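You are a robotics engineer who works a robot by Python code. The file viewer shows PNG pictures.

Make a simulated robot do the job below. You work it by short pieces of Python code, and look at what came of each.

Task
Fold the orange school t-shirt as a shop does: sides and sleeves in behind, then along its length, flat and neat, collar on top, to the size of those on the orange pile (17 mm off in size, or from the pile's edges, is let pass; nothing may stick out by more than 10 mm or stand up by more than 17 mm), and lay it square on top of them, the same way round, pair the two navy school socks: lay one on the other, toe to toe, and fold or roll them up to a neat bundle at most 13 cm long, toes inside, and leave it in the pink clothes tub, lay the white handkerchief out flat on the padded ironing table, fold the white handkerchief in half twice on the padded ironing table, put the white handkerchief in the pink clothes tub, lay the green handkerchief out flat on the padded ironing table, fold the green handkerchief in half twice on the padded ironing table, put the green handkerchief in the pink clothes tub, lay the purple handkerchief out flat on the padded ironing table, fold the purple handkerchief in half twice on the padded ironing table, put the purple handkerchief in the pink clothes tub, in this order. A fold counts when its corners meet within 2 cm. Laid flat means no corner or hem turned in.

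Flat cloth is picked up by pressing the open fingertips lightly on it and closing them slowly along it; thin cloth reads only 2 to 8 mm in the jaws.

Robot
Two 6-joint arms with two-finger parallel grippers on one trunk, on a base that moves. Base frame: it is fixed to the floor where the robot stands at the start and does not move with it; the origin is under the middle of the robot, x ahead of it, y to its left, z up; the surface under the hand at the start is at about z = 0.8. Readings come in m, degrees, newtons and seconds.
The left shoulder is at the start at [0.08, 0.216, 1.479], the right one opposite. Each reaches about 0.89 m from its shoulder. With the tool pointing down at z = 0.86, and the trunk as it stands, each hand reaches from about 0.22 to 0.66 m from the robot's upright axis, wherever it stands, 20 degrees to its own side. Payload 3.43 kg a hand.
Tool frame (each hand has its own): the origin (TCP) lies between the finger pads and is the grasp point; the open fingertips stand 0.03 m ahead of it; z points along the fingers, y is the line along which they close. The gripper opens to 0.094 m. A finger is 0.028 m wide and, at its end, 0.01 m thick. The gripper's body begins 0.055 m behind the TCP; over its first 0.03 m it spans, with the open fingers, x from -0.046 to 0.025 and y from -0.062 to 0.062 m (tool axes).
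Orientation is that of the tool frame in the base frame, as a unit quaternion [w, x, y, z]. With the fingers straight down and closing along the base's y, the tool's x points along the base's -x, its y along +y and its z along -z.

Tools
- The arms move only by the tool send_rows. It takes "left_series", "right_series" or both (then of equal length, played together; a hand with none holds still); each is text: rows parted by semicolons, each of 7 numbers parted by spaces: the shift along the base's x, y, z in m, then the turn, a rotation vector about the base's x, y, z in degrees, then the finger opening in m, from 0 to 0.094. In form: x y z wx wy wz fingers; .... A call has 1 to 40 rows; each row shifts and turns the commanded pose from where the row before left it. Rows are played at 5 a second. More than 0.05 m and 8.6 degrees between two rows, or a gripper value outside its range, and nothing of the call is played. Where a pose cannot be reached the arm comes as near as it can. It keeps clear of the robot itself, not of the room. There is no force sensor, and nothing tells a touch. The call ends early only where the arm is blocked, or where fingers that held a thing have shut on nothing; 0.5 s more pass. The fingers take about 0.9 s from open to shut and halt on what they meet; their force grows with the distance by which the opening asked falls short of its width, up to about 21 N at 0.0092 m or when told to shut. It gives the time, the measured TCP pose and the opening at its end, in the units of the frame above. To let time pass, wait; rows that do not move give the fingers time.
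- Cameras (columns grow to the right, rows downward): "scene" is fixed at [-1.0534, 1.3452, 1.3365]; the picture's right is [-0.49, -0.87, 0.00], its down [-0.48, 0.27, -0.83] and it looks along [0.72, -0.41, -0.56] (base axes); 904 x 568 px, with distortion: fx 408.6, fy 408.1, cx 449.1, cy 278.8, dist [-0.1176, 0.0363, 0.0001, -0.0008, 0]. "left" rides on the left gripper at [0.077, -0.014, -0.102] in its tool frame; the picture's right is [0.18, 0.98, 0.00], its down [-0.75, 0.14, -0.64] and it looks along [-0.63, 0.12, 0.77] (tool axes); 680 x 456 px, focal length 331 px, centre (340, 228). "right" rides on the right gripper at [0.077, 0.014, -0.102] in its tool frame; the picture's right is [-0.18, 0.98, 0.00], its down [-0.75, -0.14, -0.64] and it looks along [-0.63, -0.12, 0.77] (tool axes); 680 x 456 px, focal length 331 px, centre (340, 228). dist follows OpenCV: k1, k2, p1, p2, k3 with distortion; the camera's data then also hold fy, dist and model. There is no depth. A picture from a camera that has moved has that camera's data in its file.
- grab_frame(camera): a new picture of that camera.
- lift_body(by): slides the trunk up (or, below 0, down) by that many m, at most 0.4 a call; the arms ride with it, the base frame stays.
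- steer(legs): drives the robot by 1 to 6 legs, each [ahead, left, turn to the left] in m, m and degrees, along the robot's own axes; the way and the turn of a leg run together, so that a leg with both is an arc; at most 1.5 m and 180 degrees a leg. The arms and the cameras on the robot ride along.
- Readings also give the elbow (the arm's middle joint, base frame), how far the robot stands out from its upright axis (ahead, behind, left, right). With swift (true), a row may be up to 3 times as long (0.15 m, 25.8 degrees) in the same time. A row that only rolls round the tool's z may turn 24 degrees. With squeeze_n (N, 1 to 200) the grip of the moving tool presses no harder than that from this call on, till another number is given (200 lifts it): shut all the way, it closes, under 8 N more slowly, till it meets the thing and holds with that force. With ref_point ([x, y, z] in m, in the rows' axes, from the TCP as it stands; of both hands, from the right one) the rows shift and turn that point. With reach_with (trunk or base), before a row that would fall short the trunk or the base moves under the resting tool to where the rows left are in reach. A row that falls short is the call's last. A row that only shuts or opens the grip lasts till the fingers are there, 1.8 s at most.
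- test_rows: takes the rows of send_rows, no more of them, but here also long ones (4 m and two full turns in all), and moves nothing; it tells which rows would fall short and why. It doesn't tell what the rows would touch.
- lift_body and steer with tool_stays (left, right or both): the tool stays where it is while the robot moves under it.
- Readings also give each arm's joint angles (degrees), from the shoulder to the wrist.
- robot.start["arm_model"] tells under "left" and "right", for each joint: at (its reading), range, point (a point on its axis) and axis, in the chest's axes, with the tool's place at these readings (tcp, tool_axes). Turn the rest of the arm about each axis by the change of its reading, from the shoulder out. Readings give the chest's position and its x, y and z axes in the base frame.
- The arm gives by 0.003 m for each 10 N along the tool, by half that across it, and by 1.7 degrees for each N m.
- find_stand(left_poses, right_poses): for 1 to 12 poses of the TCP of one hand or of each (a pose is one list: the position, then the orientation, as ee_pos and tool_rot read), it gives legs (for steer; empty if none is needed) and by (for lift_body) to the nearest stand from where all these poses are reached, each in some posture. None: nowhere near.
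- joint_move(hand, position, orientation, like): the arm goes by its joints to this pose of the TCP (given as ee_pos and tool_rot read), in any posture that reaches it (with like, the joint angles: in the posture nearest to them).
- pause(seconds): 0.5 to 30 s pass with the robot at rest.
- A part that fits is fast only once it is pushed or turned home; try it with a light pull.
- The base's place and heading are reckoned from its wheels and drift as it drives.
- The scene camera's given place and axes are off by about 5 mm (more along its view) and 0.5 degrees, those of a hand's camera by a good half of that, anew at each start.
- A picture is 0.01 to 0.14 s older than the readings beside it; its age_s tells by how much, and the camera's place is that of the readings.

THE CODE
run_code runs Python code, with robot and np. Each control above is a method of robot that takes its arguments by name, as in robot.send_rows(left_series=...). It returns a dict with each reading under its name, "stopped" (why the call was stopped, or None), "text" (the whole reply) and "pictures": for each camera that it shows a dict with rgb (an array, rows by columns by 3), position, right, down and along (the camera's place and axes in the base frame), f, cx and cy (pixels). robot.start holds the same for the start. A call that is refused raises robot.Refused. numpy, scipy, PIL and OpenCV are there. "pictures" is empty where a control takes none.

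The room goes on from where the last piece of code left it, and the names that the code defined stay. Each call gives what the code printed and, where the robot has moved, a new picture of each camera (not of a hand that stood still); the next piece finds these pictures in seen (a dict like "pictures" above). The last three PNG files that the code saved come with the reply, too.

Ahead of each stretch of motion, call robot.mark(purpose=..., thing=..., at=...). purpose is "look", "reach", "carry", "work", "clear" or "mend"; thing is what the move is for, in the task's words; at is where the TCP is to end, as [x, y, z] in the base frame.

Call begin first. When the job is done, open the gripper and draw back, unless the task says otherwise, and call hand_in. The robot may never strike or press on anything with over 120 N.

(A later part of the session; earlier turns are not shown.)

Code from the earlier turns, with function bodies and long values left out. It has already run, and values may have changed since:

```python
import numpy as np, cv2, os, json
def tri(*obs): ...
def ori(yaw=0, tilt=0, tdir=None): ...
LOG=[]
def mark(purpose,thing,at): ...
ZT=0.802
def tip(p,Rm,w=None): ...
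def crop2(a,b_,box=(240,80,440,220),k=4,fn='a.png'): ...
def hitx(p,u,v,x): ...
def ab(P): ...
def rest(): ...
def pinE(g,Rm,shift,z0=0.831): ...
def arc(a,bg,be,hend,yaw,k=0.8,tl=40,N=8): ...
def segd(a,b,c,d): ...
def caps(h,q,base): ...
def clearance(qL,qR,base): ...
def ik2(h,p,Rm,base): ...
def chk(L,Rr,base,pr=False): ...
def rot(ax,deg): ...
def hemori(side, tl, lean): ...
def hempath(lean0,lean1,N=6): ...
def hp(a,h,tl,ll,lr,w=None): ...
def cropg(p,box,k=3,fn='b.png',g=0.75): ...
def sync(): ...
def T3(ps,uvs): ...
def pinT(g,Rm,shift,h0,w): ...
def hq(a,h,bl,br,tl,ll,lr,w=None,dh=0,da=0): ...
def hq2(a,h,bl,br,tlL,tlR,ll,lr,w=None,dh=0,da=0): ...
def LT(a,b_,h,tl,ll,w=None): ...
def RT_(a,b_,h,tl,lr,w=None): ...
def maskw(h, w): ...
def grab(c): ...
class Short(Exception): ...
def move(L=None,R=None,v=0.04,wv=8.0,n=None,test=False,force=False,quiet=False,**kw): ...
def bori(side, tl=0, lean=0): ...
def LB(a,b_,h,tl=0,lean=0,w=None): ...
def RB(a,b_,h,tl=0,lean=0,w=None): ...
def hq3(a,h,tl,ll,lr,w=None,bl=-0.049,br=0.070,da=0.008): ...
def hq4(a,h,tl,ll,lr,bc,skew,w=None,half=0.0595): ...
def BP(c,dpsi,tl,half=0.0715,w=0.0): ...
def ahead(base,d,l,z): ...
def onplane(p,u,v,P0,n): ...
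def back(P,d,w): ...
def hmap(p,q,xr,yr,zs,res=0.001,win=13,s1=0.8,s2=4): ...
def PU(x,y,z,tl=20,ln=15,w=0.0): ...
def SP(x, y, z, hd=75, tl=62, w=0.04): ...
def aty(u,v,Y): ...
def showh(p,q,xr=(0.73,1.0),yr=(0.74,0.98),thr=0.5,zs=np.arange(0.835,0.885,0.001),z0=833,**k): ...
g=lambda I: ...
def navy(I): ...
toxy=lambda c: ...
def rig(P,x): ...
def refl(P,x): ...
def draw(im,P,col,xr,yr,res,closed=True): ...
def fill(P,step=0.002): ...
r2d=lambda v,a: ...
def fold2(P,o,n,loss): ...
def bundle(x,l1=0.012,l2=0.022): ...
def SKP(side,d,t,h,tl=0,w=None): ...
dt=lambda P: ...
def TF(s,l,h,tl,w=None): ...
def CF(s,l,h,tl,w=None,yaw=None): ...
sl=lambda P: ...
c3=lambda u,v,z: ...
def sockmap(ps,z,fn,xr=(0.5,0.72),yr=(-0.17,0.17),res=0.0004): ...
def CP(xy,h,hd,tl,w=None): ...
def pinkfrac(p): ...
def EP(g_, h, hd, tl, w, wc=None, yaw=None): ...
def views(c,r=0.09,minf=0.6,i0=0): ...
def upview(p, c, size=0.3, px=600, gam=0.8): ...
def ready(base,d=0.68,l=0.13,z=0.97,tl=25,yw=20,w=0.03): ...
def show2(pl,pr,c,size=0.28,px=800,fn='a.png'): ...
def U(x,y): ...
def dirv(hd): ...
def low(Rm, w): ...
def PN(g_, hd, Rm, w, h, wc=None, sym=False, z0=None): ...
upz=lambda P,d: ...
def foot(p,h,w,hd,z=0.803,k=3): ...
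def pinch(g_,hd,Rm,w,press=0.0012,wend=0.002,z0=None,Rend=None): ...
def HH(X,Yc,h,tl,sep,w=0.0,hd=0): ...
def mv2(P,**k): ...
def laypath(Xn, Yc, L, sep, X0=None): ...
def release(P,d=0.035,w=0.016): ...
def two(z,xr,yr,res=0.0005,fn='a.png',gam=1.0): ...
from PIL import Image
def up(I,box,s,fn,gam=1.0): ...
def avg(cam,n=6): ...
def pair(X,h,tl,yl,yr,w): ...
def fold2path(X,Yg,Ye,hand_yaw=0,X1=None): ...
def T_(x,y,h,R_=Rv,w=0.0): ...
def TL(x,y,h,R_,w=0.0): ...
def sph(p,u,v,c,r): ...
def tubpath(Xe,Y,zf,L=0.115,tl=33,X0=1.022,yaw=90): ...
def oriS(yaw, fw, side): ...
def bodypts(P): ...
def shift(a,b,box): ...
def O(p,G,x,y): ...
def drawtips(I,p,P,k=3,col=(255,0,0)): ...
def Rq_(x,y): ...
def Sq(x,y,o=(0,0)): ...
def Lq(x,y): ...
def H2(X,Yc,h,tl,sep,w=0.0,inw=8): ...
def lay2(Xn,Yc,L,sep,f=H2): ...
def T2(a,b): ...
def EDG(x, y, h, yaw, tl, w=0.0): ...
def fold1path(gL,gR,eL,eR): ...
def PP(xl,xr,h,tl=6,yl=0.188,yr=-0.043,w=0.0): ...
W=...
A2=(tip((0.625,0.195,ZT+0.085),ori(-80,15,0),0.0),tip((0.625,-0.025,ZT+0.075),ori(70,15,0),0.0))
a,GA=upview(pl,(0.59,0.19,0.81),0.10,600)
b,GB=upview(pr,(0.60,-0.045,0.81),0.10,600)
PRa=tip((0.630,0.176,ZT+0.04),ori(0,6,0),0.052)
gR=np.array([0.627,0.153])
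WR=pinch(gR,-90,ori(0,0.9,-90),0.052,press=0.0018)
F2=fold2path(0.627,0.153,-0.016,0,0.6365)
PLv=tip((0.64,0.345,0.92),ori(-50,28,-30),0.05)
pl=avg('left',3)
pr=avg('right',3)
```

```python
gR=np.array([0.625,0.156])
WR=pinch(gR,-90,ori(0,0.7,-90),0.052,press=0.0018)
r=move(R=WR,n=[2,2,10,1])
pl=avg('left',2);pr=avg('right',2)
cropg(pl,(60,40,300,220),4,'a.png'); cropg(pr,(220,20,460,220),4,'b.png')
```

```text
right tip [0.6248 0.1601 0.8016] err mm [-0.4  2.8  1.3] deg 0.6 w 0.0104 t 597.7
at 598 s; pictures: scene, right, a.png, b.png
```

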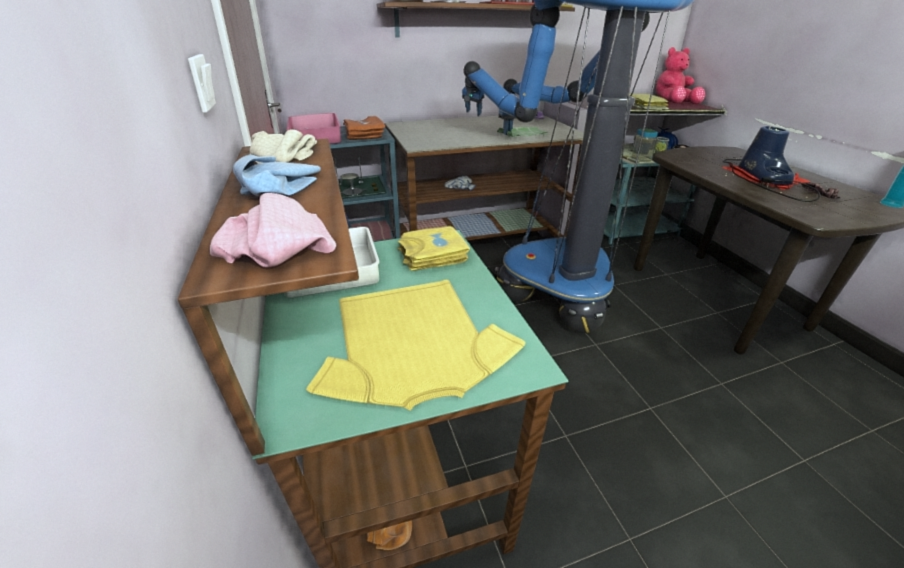

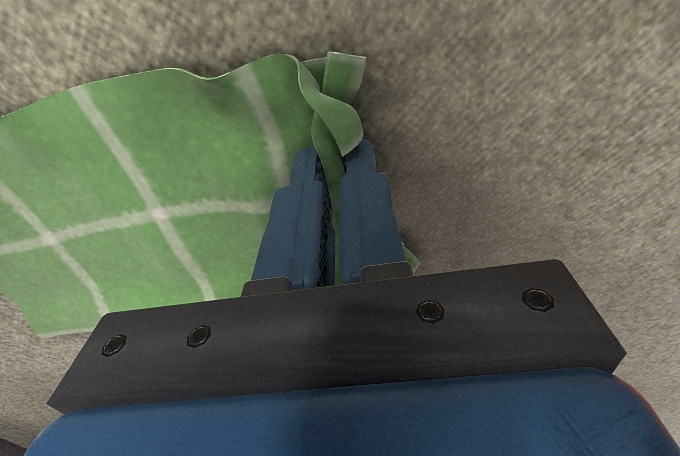

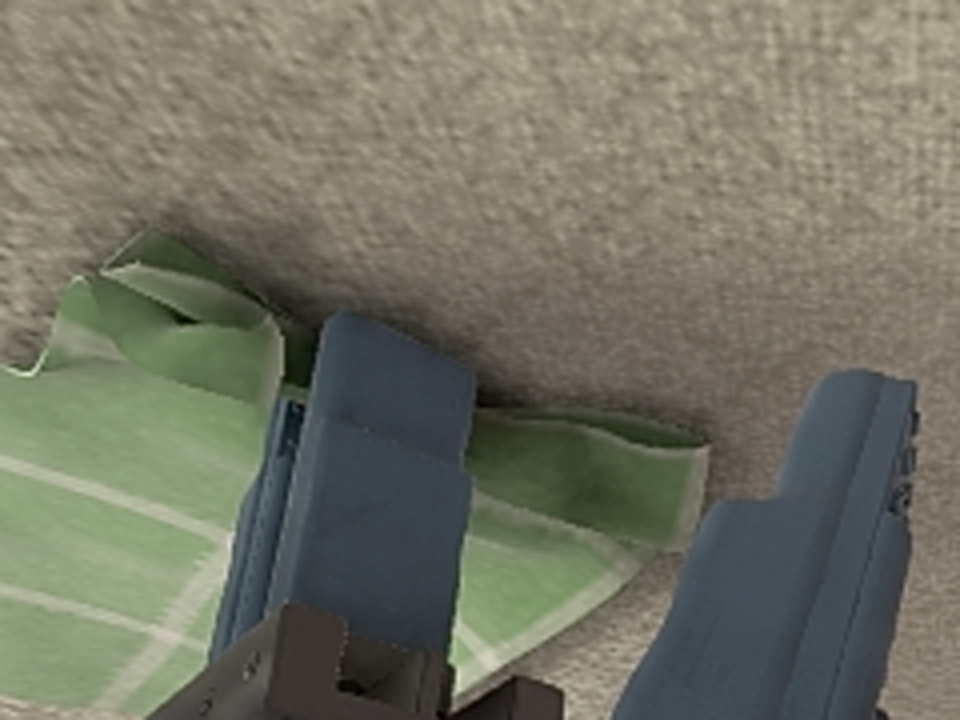

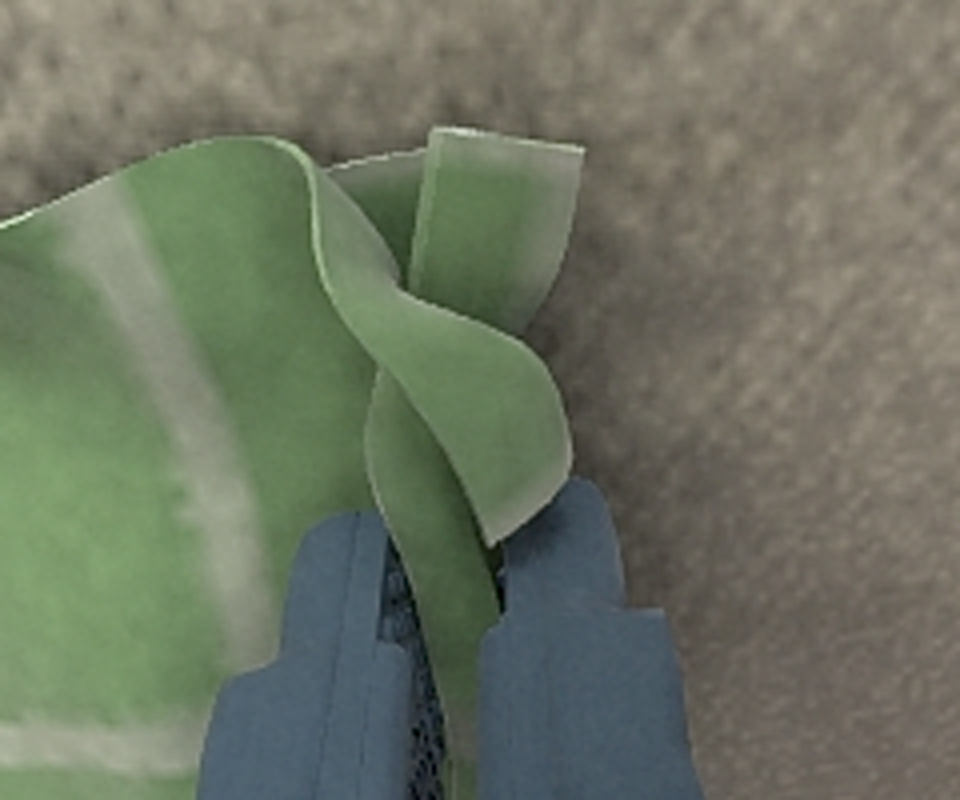

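```python
print(LOG[-1][:900])
r=robot.grab_frame(camera='right'); print(r['text'][:700])
pr=avg('right',4); cropg(pr,(280,110,400,300),5,'b.png',0.6)
```

```text
clock: 597.7
left_ee_pos: [0.6873, 0.2097, 0.9457]
left_tool_rot: [0.237, 0.503, 0.83, -0.049]
left_width: 0.0502
left_joint angles: [32.2, 1.1, 0.0, 121.1, 25.7, -106.6, -70.9]
left_elbow: [0.345, 0.18, 0.989]
right_ee_pos: [0.6444, 0.0223, 0.8316]
right_tool_rot: [0.003, 0.108, 0.994, -0.002]
right_width: 0.0104
right_joint angles: [-45.4, 27.0, 0.0, 68.2, -0.4, -95.1, 44.9]
right_elbow: [0.374, -0.149, 1.044]
right joints allow a turn about the tool's z of: [120.0, -210.0]
trunk travel left (down, up): [-0.681, 0.159]
robot x, y, heading: [0.1781, -0.0248, -12.5]
stands out: [0.5, 0.38, 0.45, 0.37]
chest position: [0.177, -0.0269, 1.3503]
chest axes: [[0.9749, -0.2226, 0.0002], [0.2226, 0.9749, -0.0002], [-0.0001, 0.0002, 1.0]]
taken
at 598 s; pictures: b.png
```

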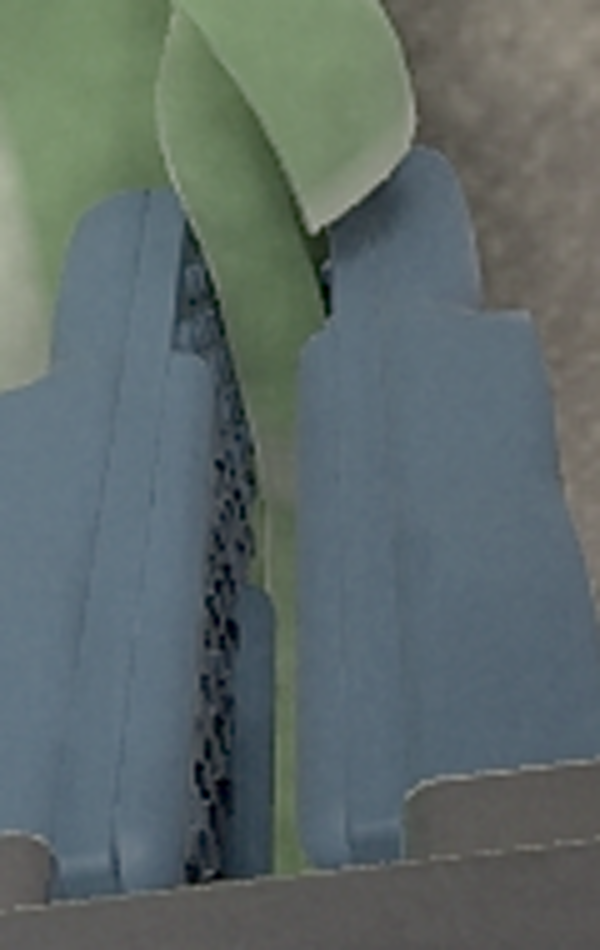

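```python
mark('work','green handkerchief',(0.635,-0.04,0.84))
F2=fold2path(0.625,0.157,-0.016,0,0.6345)
r=move(R=F2[:1],n=[3])
pl=avg('left',2);pr=avg('right',2)
cropg(pl,(60,40,300,220),4,'a.png'); cropg(pr,(200,0,480,220),4,'b.png')
```

```text
right tip [0.6239 0.1519 0.8245] err mm [-1.6  1.  -0.6] deg 0.2 w 0.0099 t 598.7
at 599 s; pictures: scene, right, a.png, b.png
```

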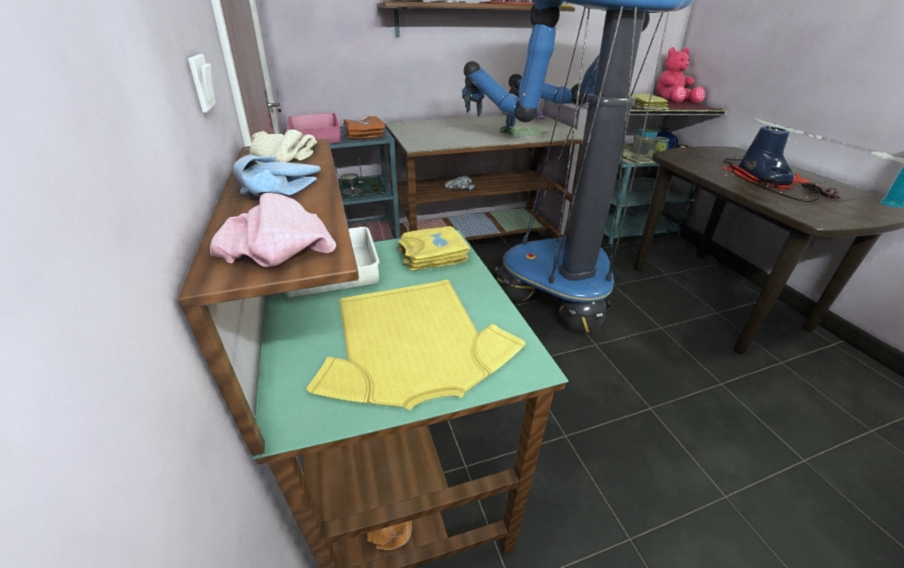

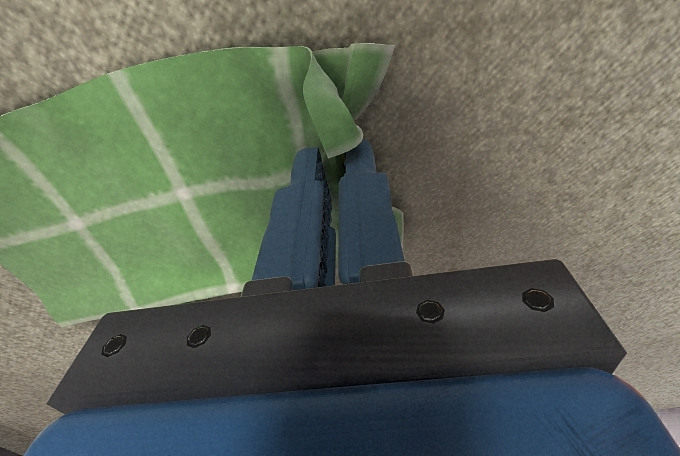

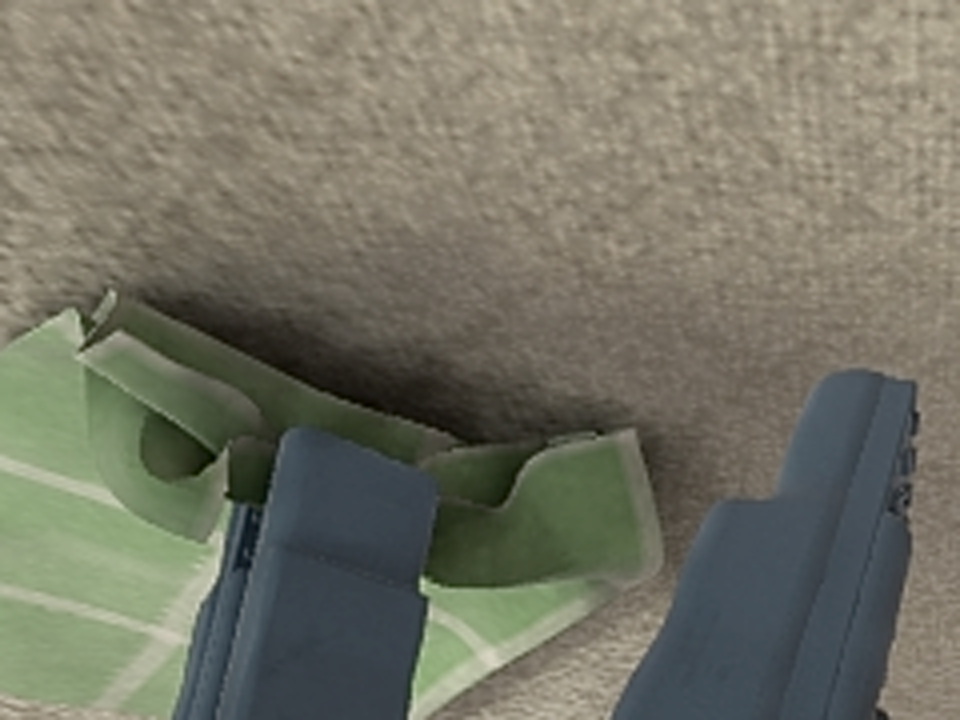

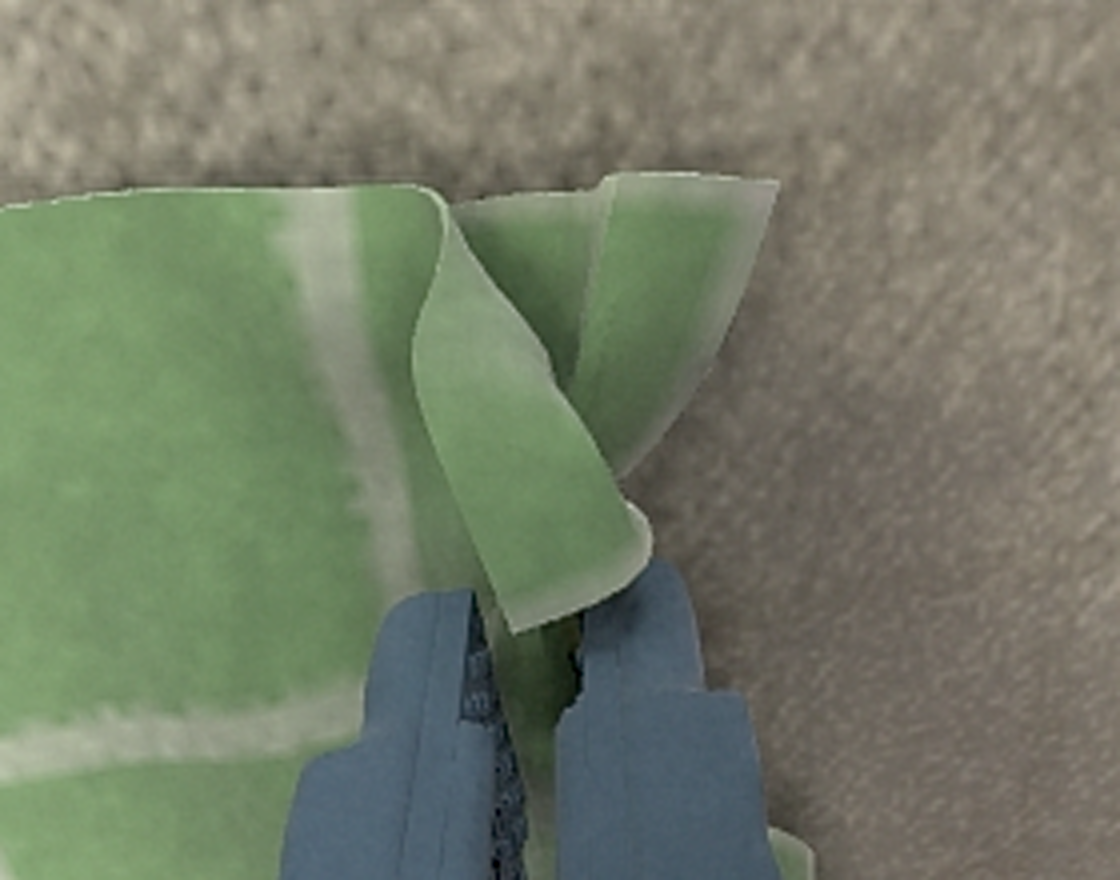

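```python
mark('mend','green handkerchief',(0.625,0.18,0.84))
W=[T_(0.625,0.163,0.010,ori(0,0),0.0),T_(0.625,0.166,0.007,ori(0,0),0.0),T_(0.625,0.176,0.008,ori(0,0),0.036),T_(0.628,0.172,0.05,ori(0,6),0.036)]
r=move(R=W,n=[2,1,4,3])
pl=avg('left',2);pr=avg('right',2)
cropg(pl,(60,40,300,220),4,'a.png'); two(ZT+0.004,(0.53,0.76),(-0.11,0.26),res=0.0005,fn='b.png')
```

```text
right tip [0.6266 0.1724 0.8515] err mm [-1.5  0.5 -0.5] deg 0.4 w 0.0360 t 601.2
at 601 s; pictures: scene, right, a.png, b.png
```

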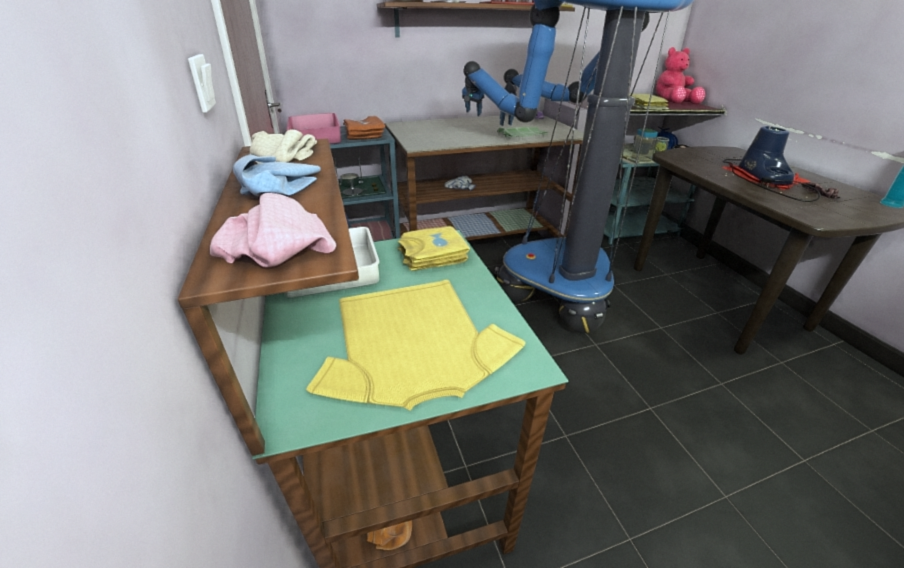

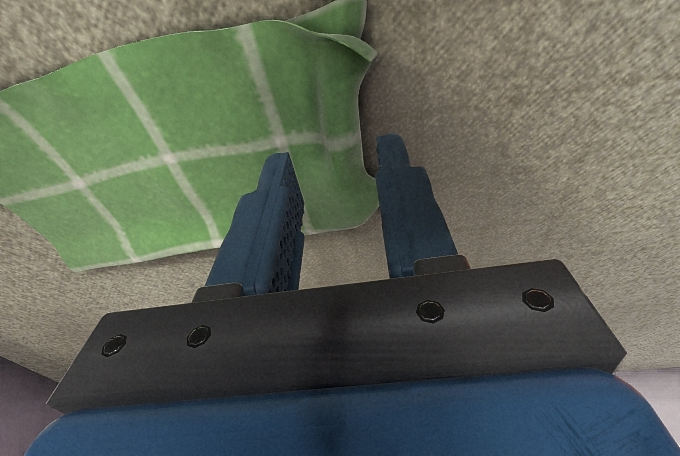

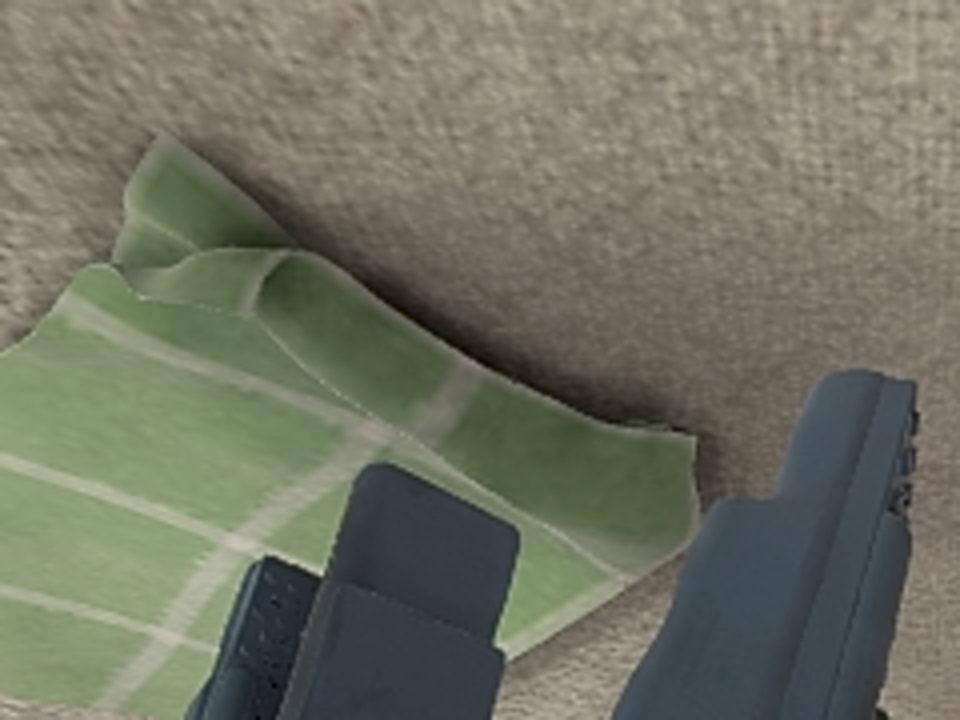

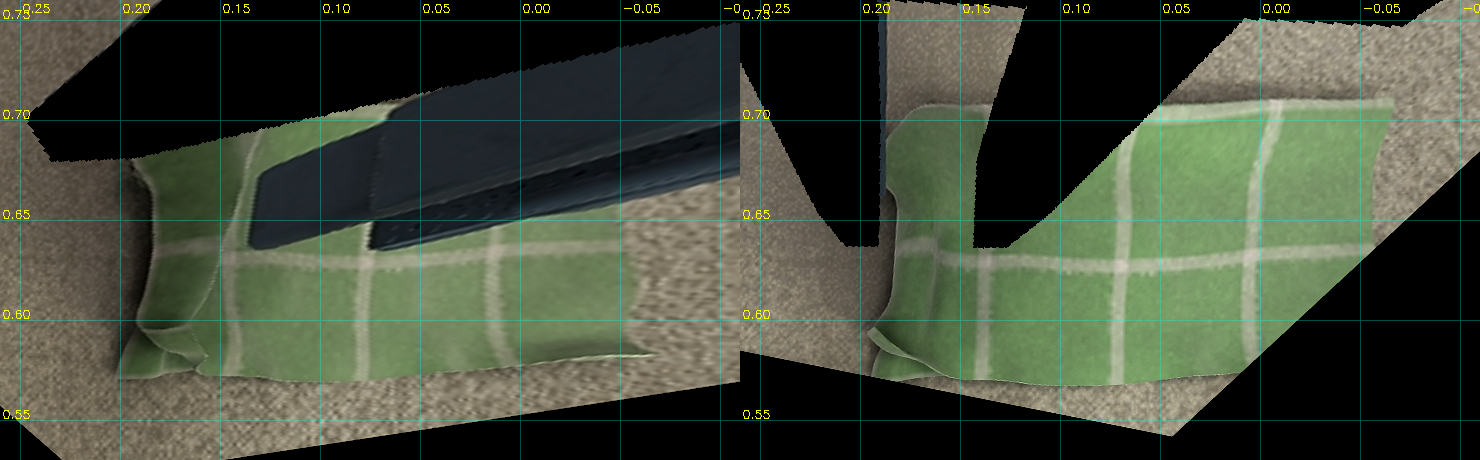

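```python
pl=avg('left',6);pr=avg('right',6)
cropg(pl,(70,60,250,195),6,'a.png',0.65); cropg(pr,(240,0,420,135),6,'b.png',0.7)
```

```text
at 601 s; pictures: a.png, b.png
```

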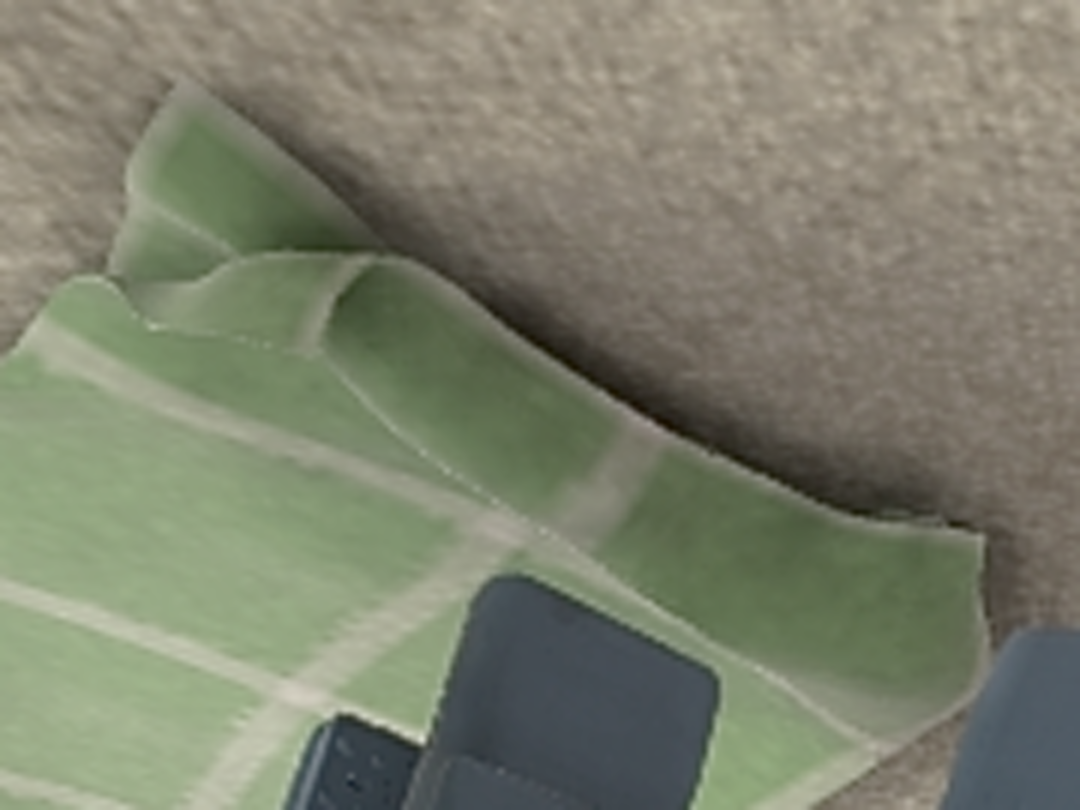

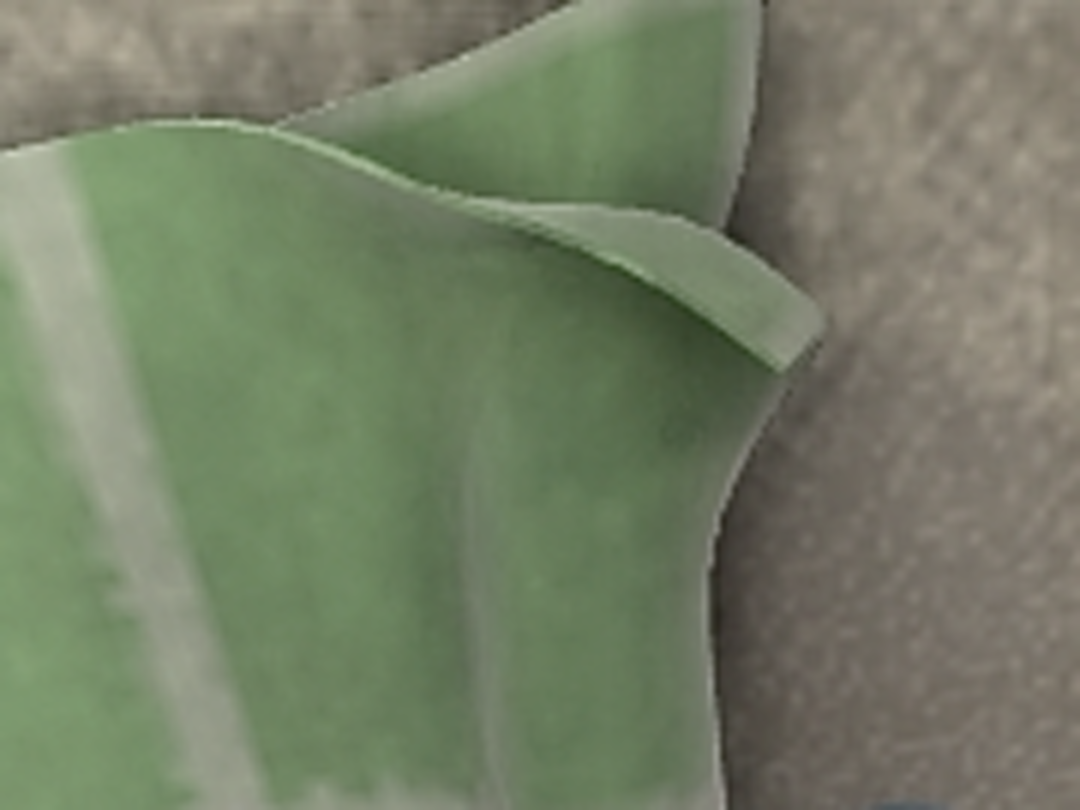

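```python
def LR(a,b,oa=(70,60),ob=(240,0),k=6):
    X,e=tri((pl,oa[0]+a[0]/k-0.4,oa[1]+a[1]/k-0.4),(pr,ob[0]+b[0]/k-0.4,ob[1]+b[1]/k-0.4)); return X.round(4),e
for nm,a,b in [('tip',(315,352),(782,370)),('hem bend',(365,255),(825,320)),('stripe at hem',(650,435),(720,820)),('stripe ridge',(560,540),(495,825)),('near stripe',(30,345),(35,150)),('cross',(500,520),(235,845)),('low corner',(182,78),(765,-10))]:
    print(nm,LR(a,b))
```

```text
tip (array([0.5905, 0.1924, 0.8254]), [array([-0.9, -0.7]), array([0.2, 1.7])])
hem bend (array([0.5923, 0.1965, 0.8121]), [array([-0.8, -0.6]), array([0.2, 1.4])])
stripe at hem (array([0.6347, 0.1823, 0.807 ]), [array([0.2, 0.2]), array([-0. , -0.3])])
stripe ridge (array([0.6303, 0.1624, 0.8143]), [array([-2.6, -2.6]), array([0.9, 5.3])])
near stripe (array([0.5723, 0.1404, 0.8044]), [array([-1.9, -1.1]), array([1.1, 3.4])])
cross (array([0.6344, 0.1338, 0.7965]), [array([-0.2, -0.2]), array([0.1, 0.3])])
low corner (array([0.5723, 0.1954, 0.7999]), [array([0.5, 0.4]), array([-0.1, -0.9])])
at 601 s; pictures: none, as the robot has not moved
```

```python
R_=ori(0,2)
W=[T_(0.622,0.186,0.030,R_),T_(0.617,0.187,0.016,R_),T_(0.600,0.188,0.008,R_),T_(0.583,0.190,0.003,R_),T_(0.582,0.191,0.0008,R_),T_(0.586,0.190,0.02,R_),T_(0.622,0.178,0.05,ori(0,6),0.048)]
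r=move(R=W,n=[3,2,2,2,2,1,3])
pl=avg('left',3);pr=avg('right',3)
cropg(pl,(70,60,250,195),6,'a.png',0.65); two(ZT+0.004,(0.53,0.76),(-0.11,0.26),res=0.0005,fn='b.png')
```

```text
right tip [0.6209 0.1782 0.8518] err mm [-1.1  0.1 -0.2] deg 0.2 w 0.0477 t 604.6
at 605 s; pictures: scene, right, a.png, b.png
```

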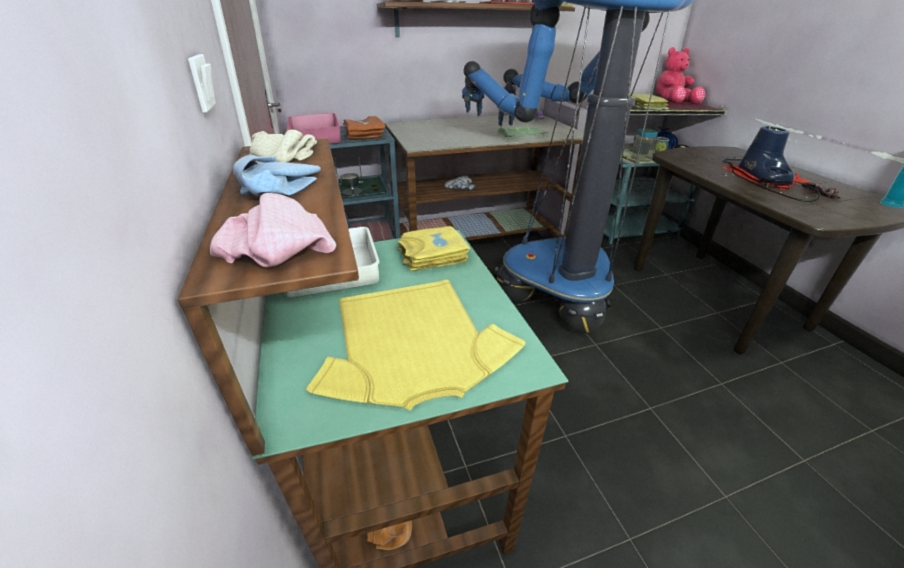

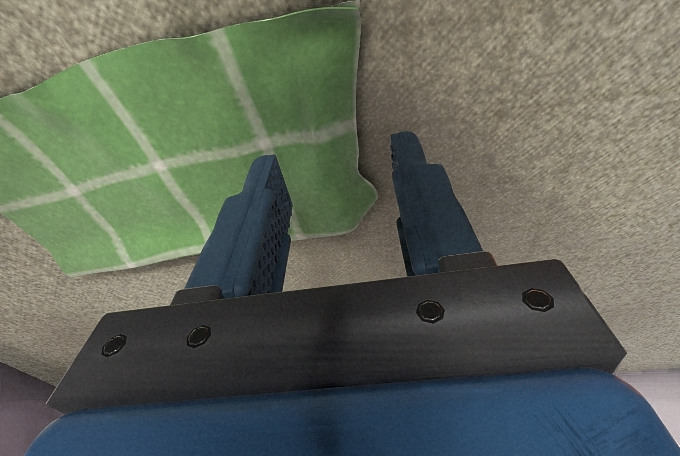

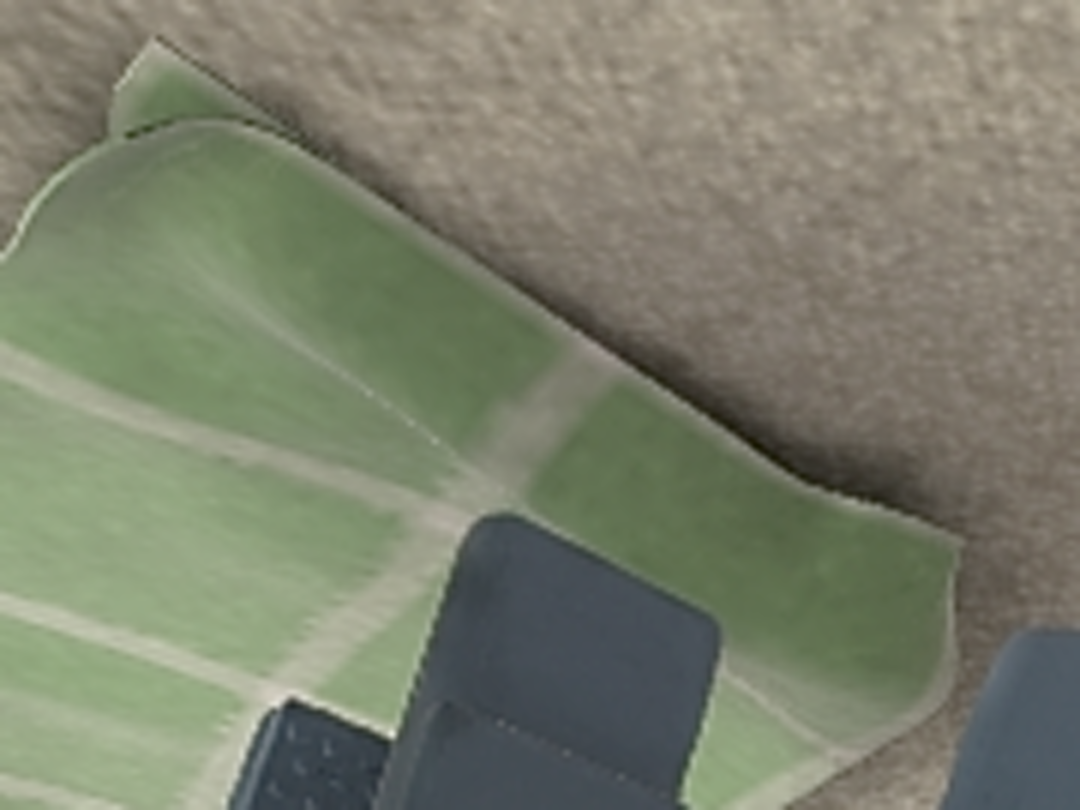

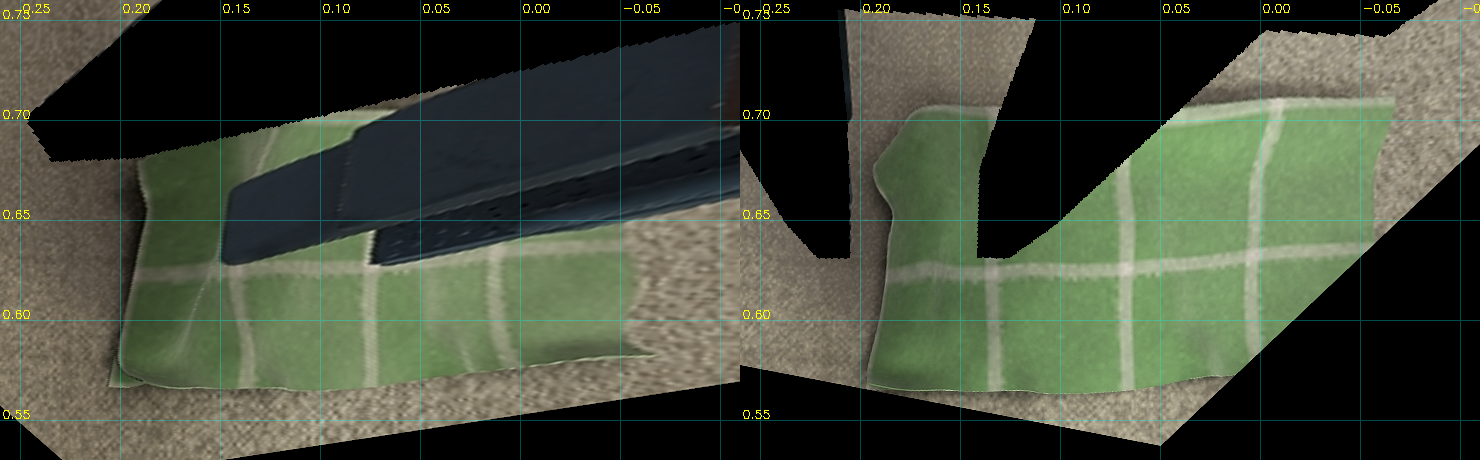

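```python
gR=np.array([0.627,0.152])
WR=pinch(gR,-90,ori(0,0.7,-90),0.048,press=0.0014)
r=move(R=WR,n=[2,2,9,1])
pl=avg('left',2);pr=avg('right',2)
cropg(pl,(60,40,300,220),4,'a.png'); cropg(pr,(220,20,460,220),4,'b.png')
```

```text
right tip [0.6256 0.1541 0.8017] err mm [-1.4  1.   1. ] deg 0.3 w 0.0074 t 607.7
at 608 s; pictures: scene, right, a.png, b.png
```

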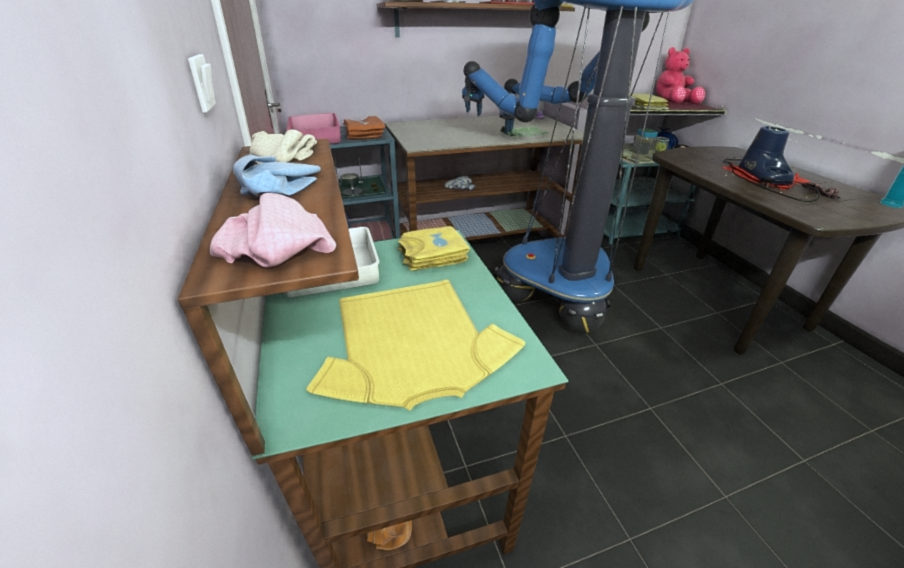

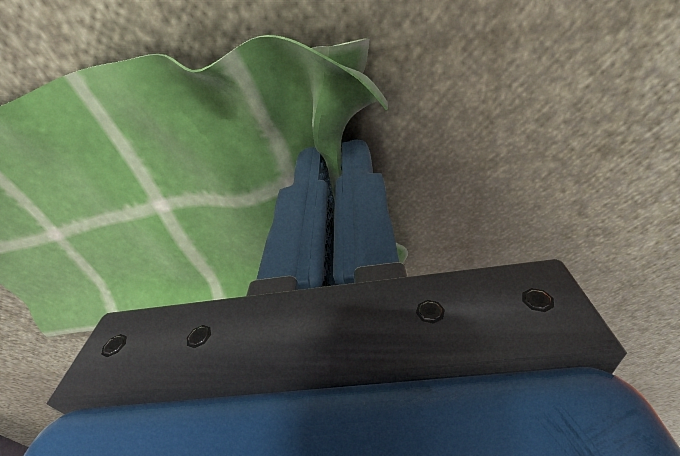

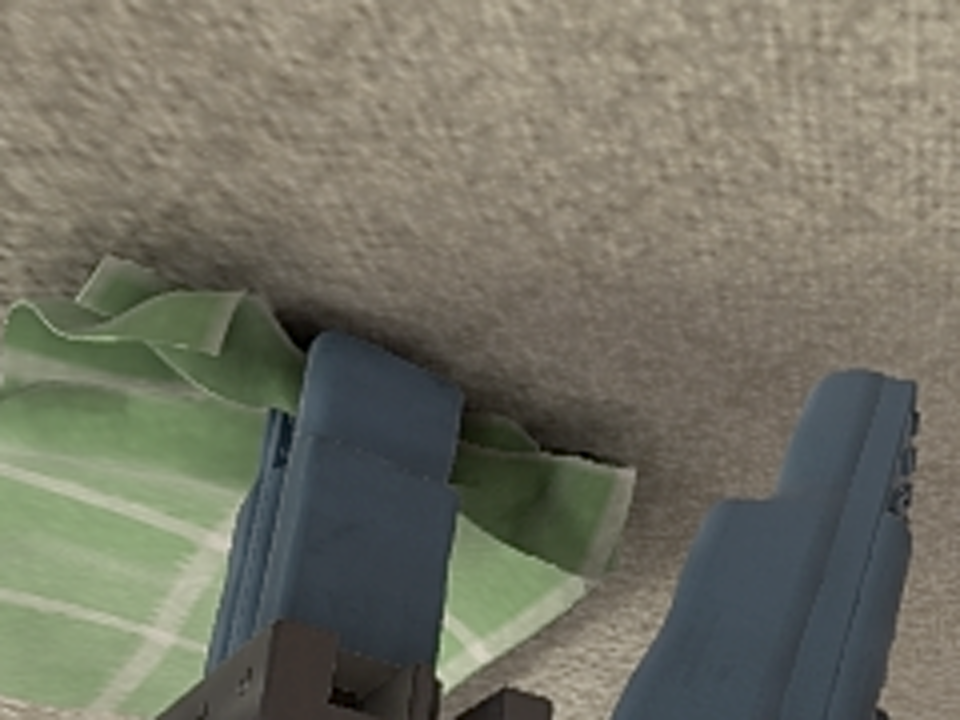

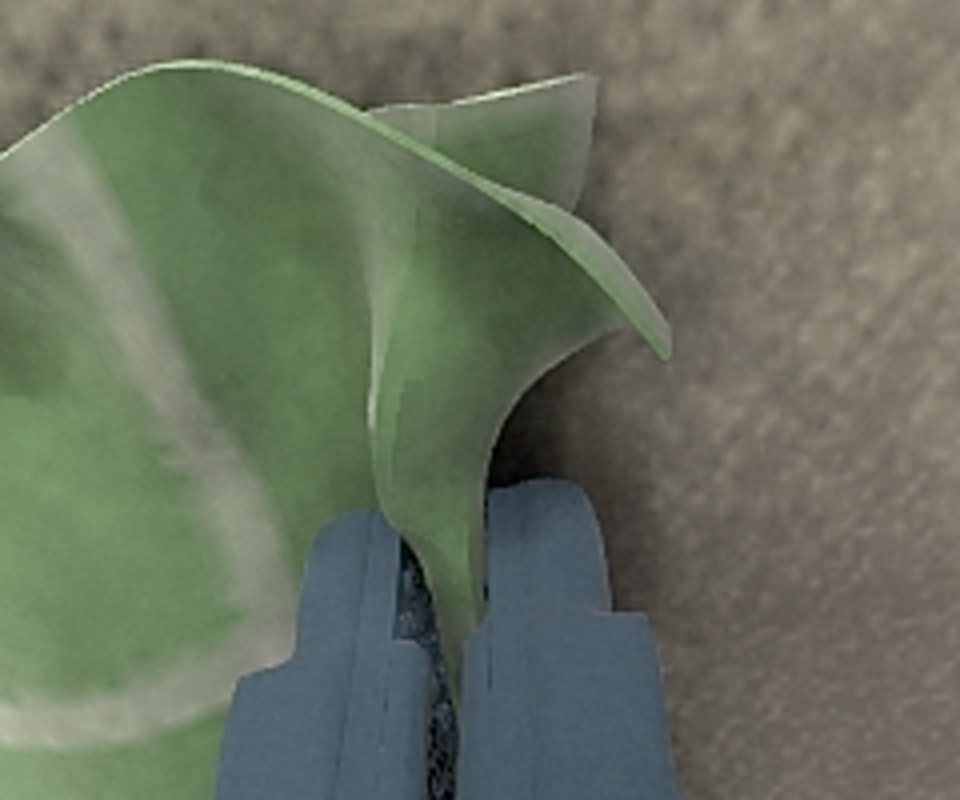

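```python
mark('work','green handkerchief',(0.635,-0.04,0.84))
F2=fold2path(0.626,0.153,-0.014,0,0.6355)
r=move(R=[upz(F2[0],0.01)],n=[3])
pl=avg('left',2);pr=avg('right',2)
cropg(pl,(60,40,300,220),4,'a.png',0.6); cropg(pr,(200,0,480,220),4,'b.png')
```

```text
right tip [0.6246 0.1473 0.834 ] err mm [-1.8  0.1 -0.3] deg 0.1 w 0.0029 t 609.0
at 609 s; pictures: scene, right, a.png, b.png
```

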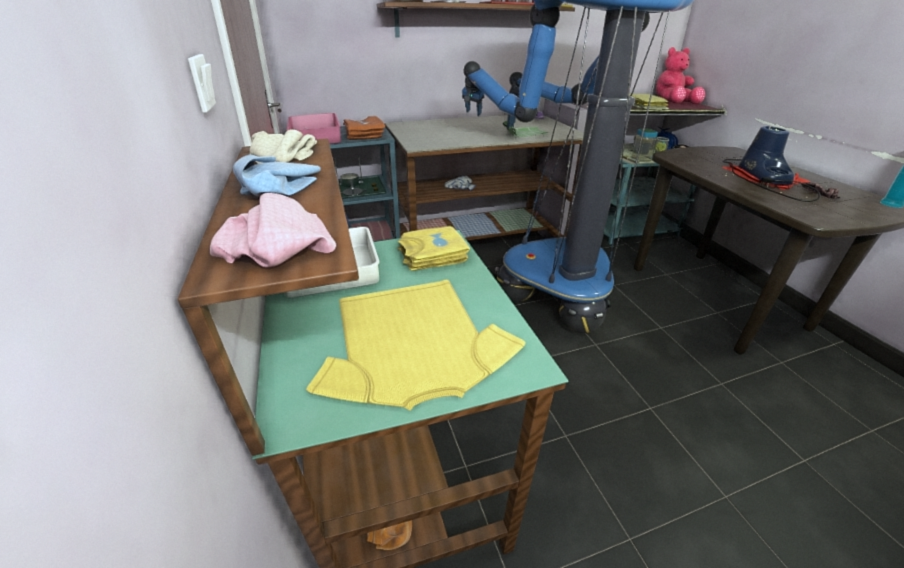

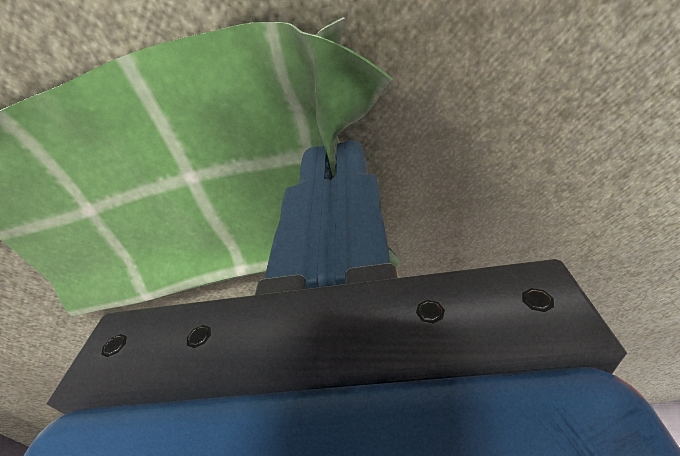

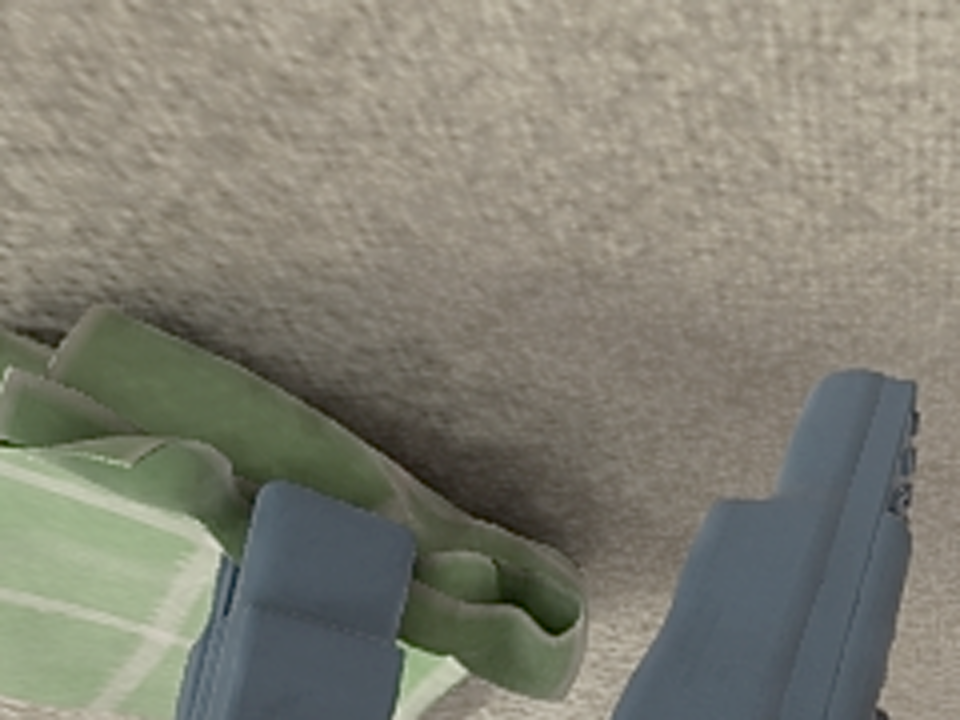

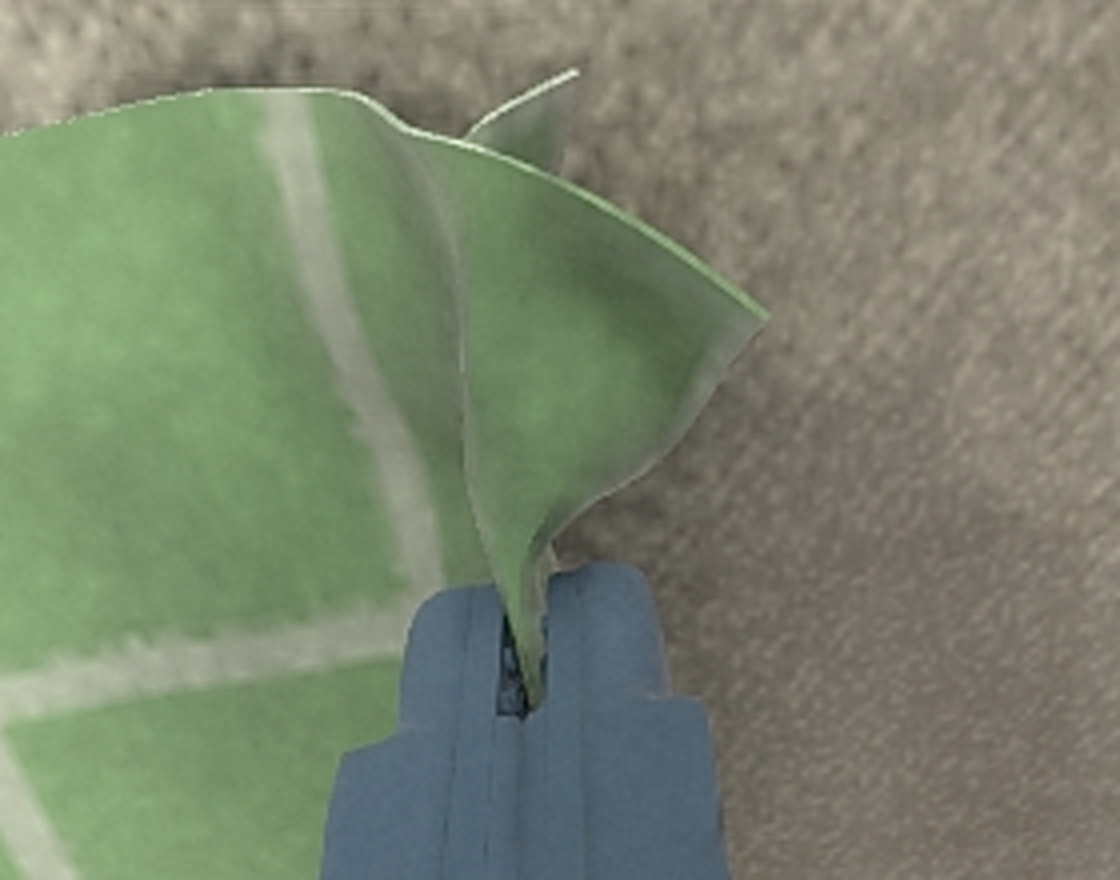

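```python
r=move(R=F2[1:],v=0.03,n=[2,2,2,2,2])
pl=avg('left',2);pr=avg('right',2)
two(ZT+0.004,(0.53,0.76),(-0.11,0.26),res=0.0005,fn='b.png'); cropg(pl,(0,80,240,260),4,'a.png',0.7)
```

```text
right tip [ 0.6337 -0.007   0.8316] err mm [-1.5  0.2 -0.1] deg 0.3 w 0.0029 t 611.4
at 611 s; pictures: scene, right, b.png, a.png
```

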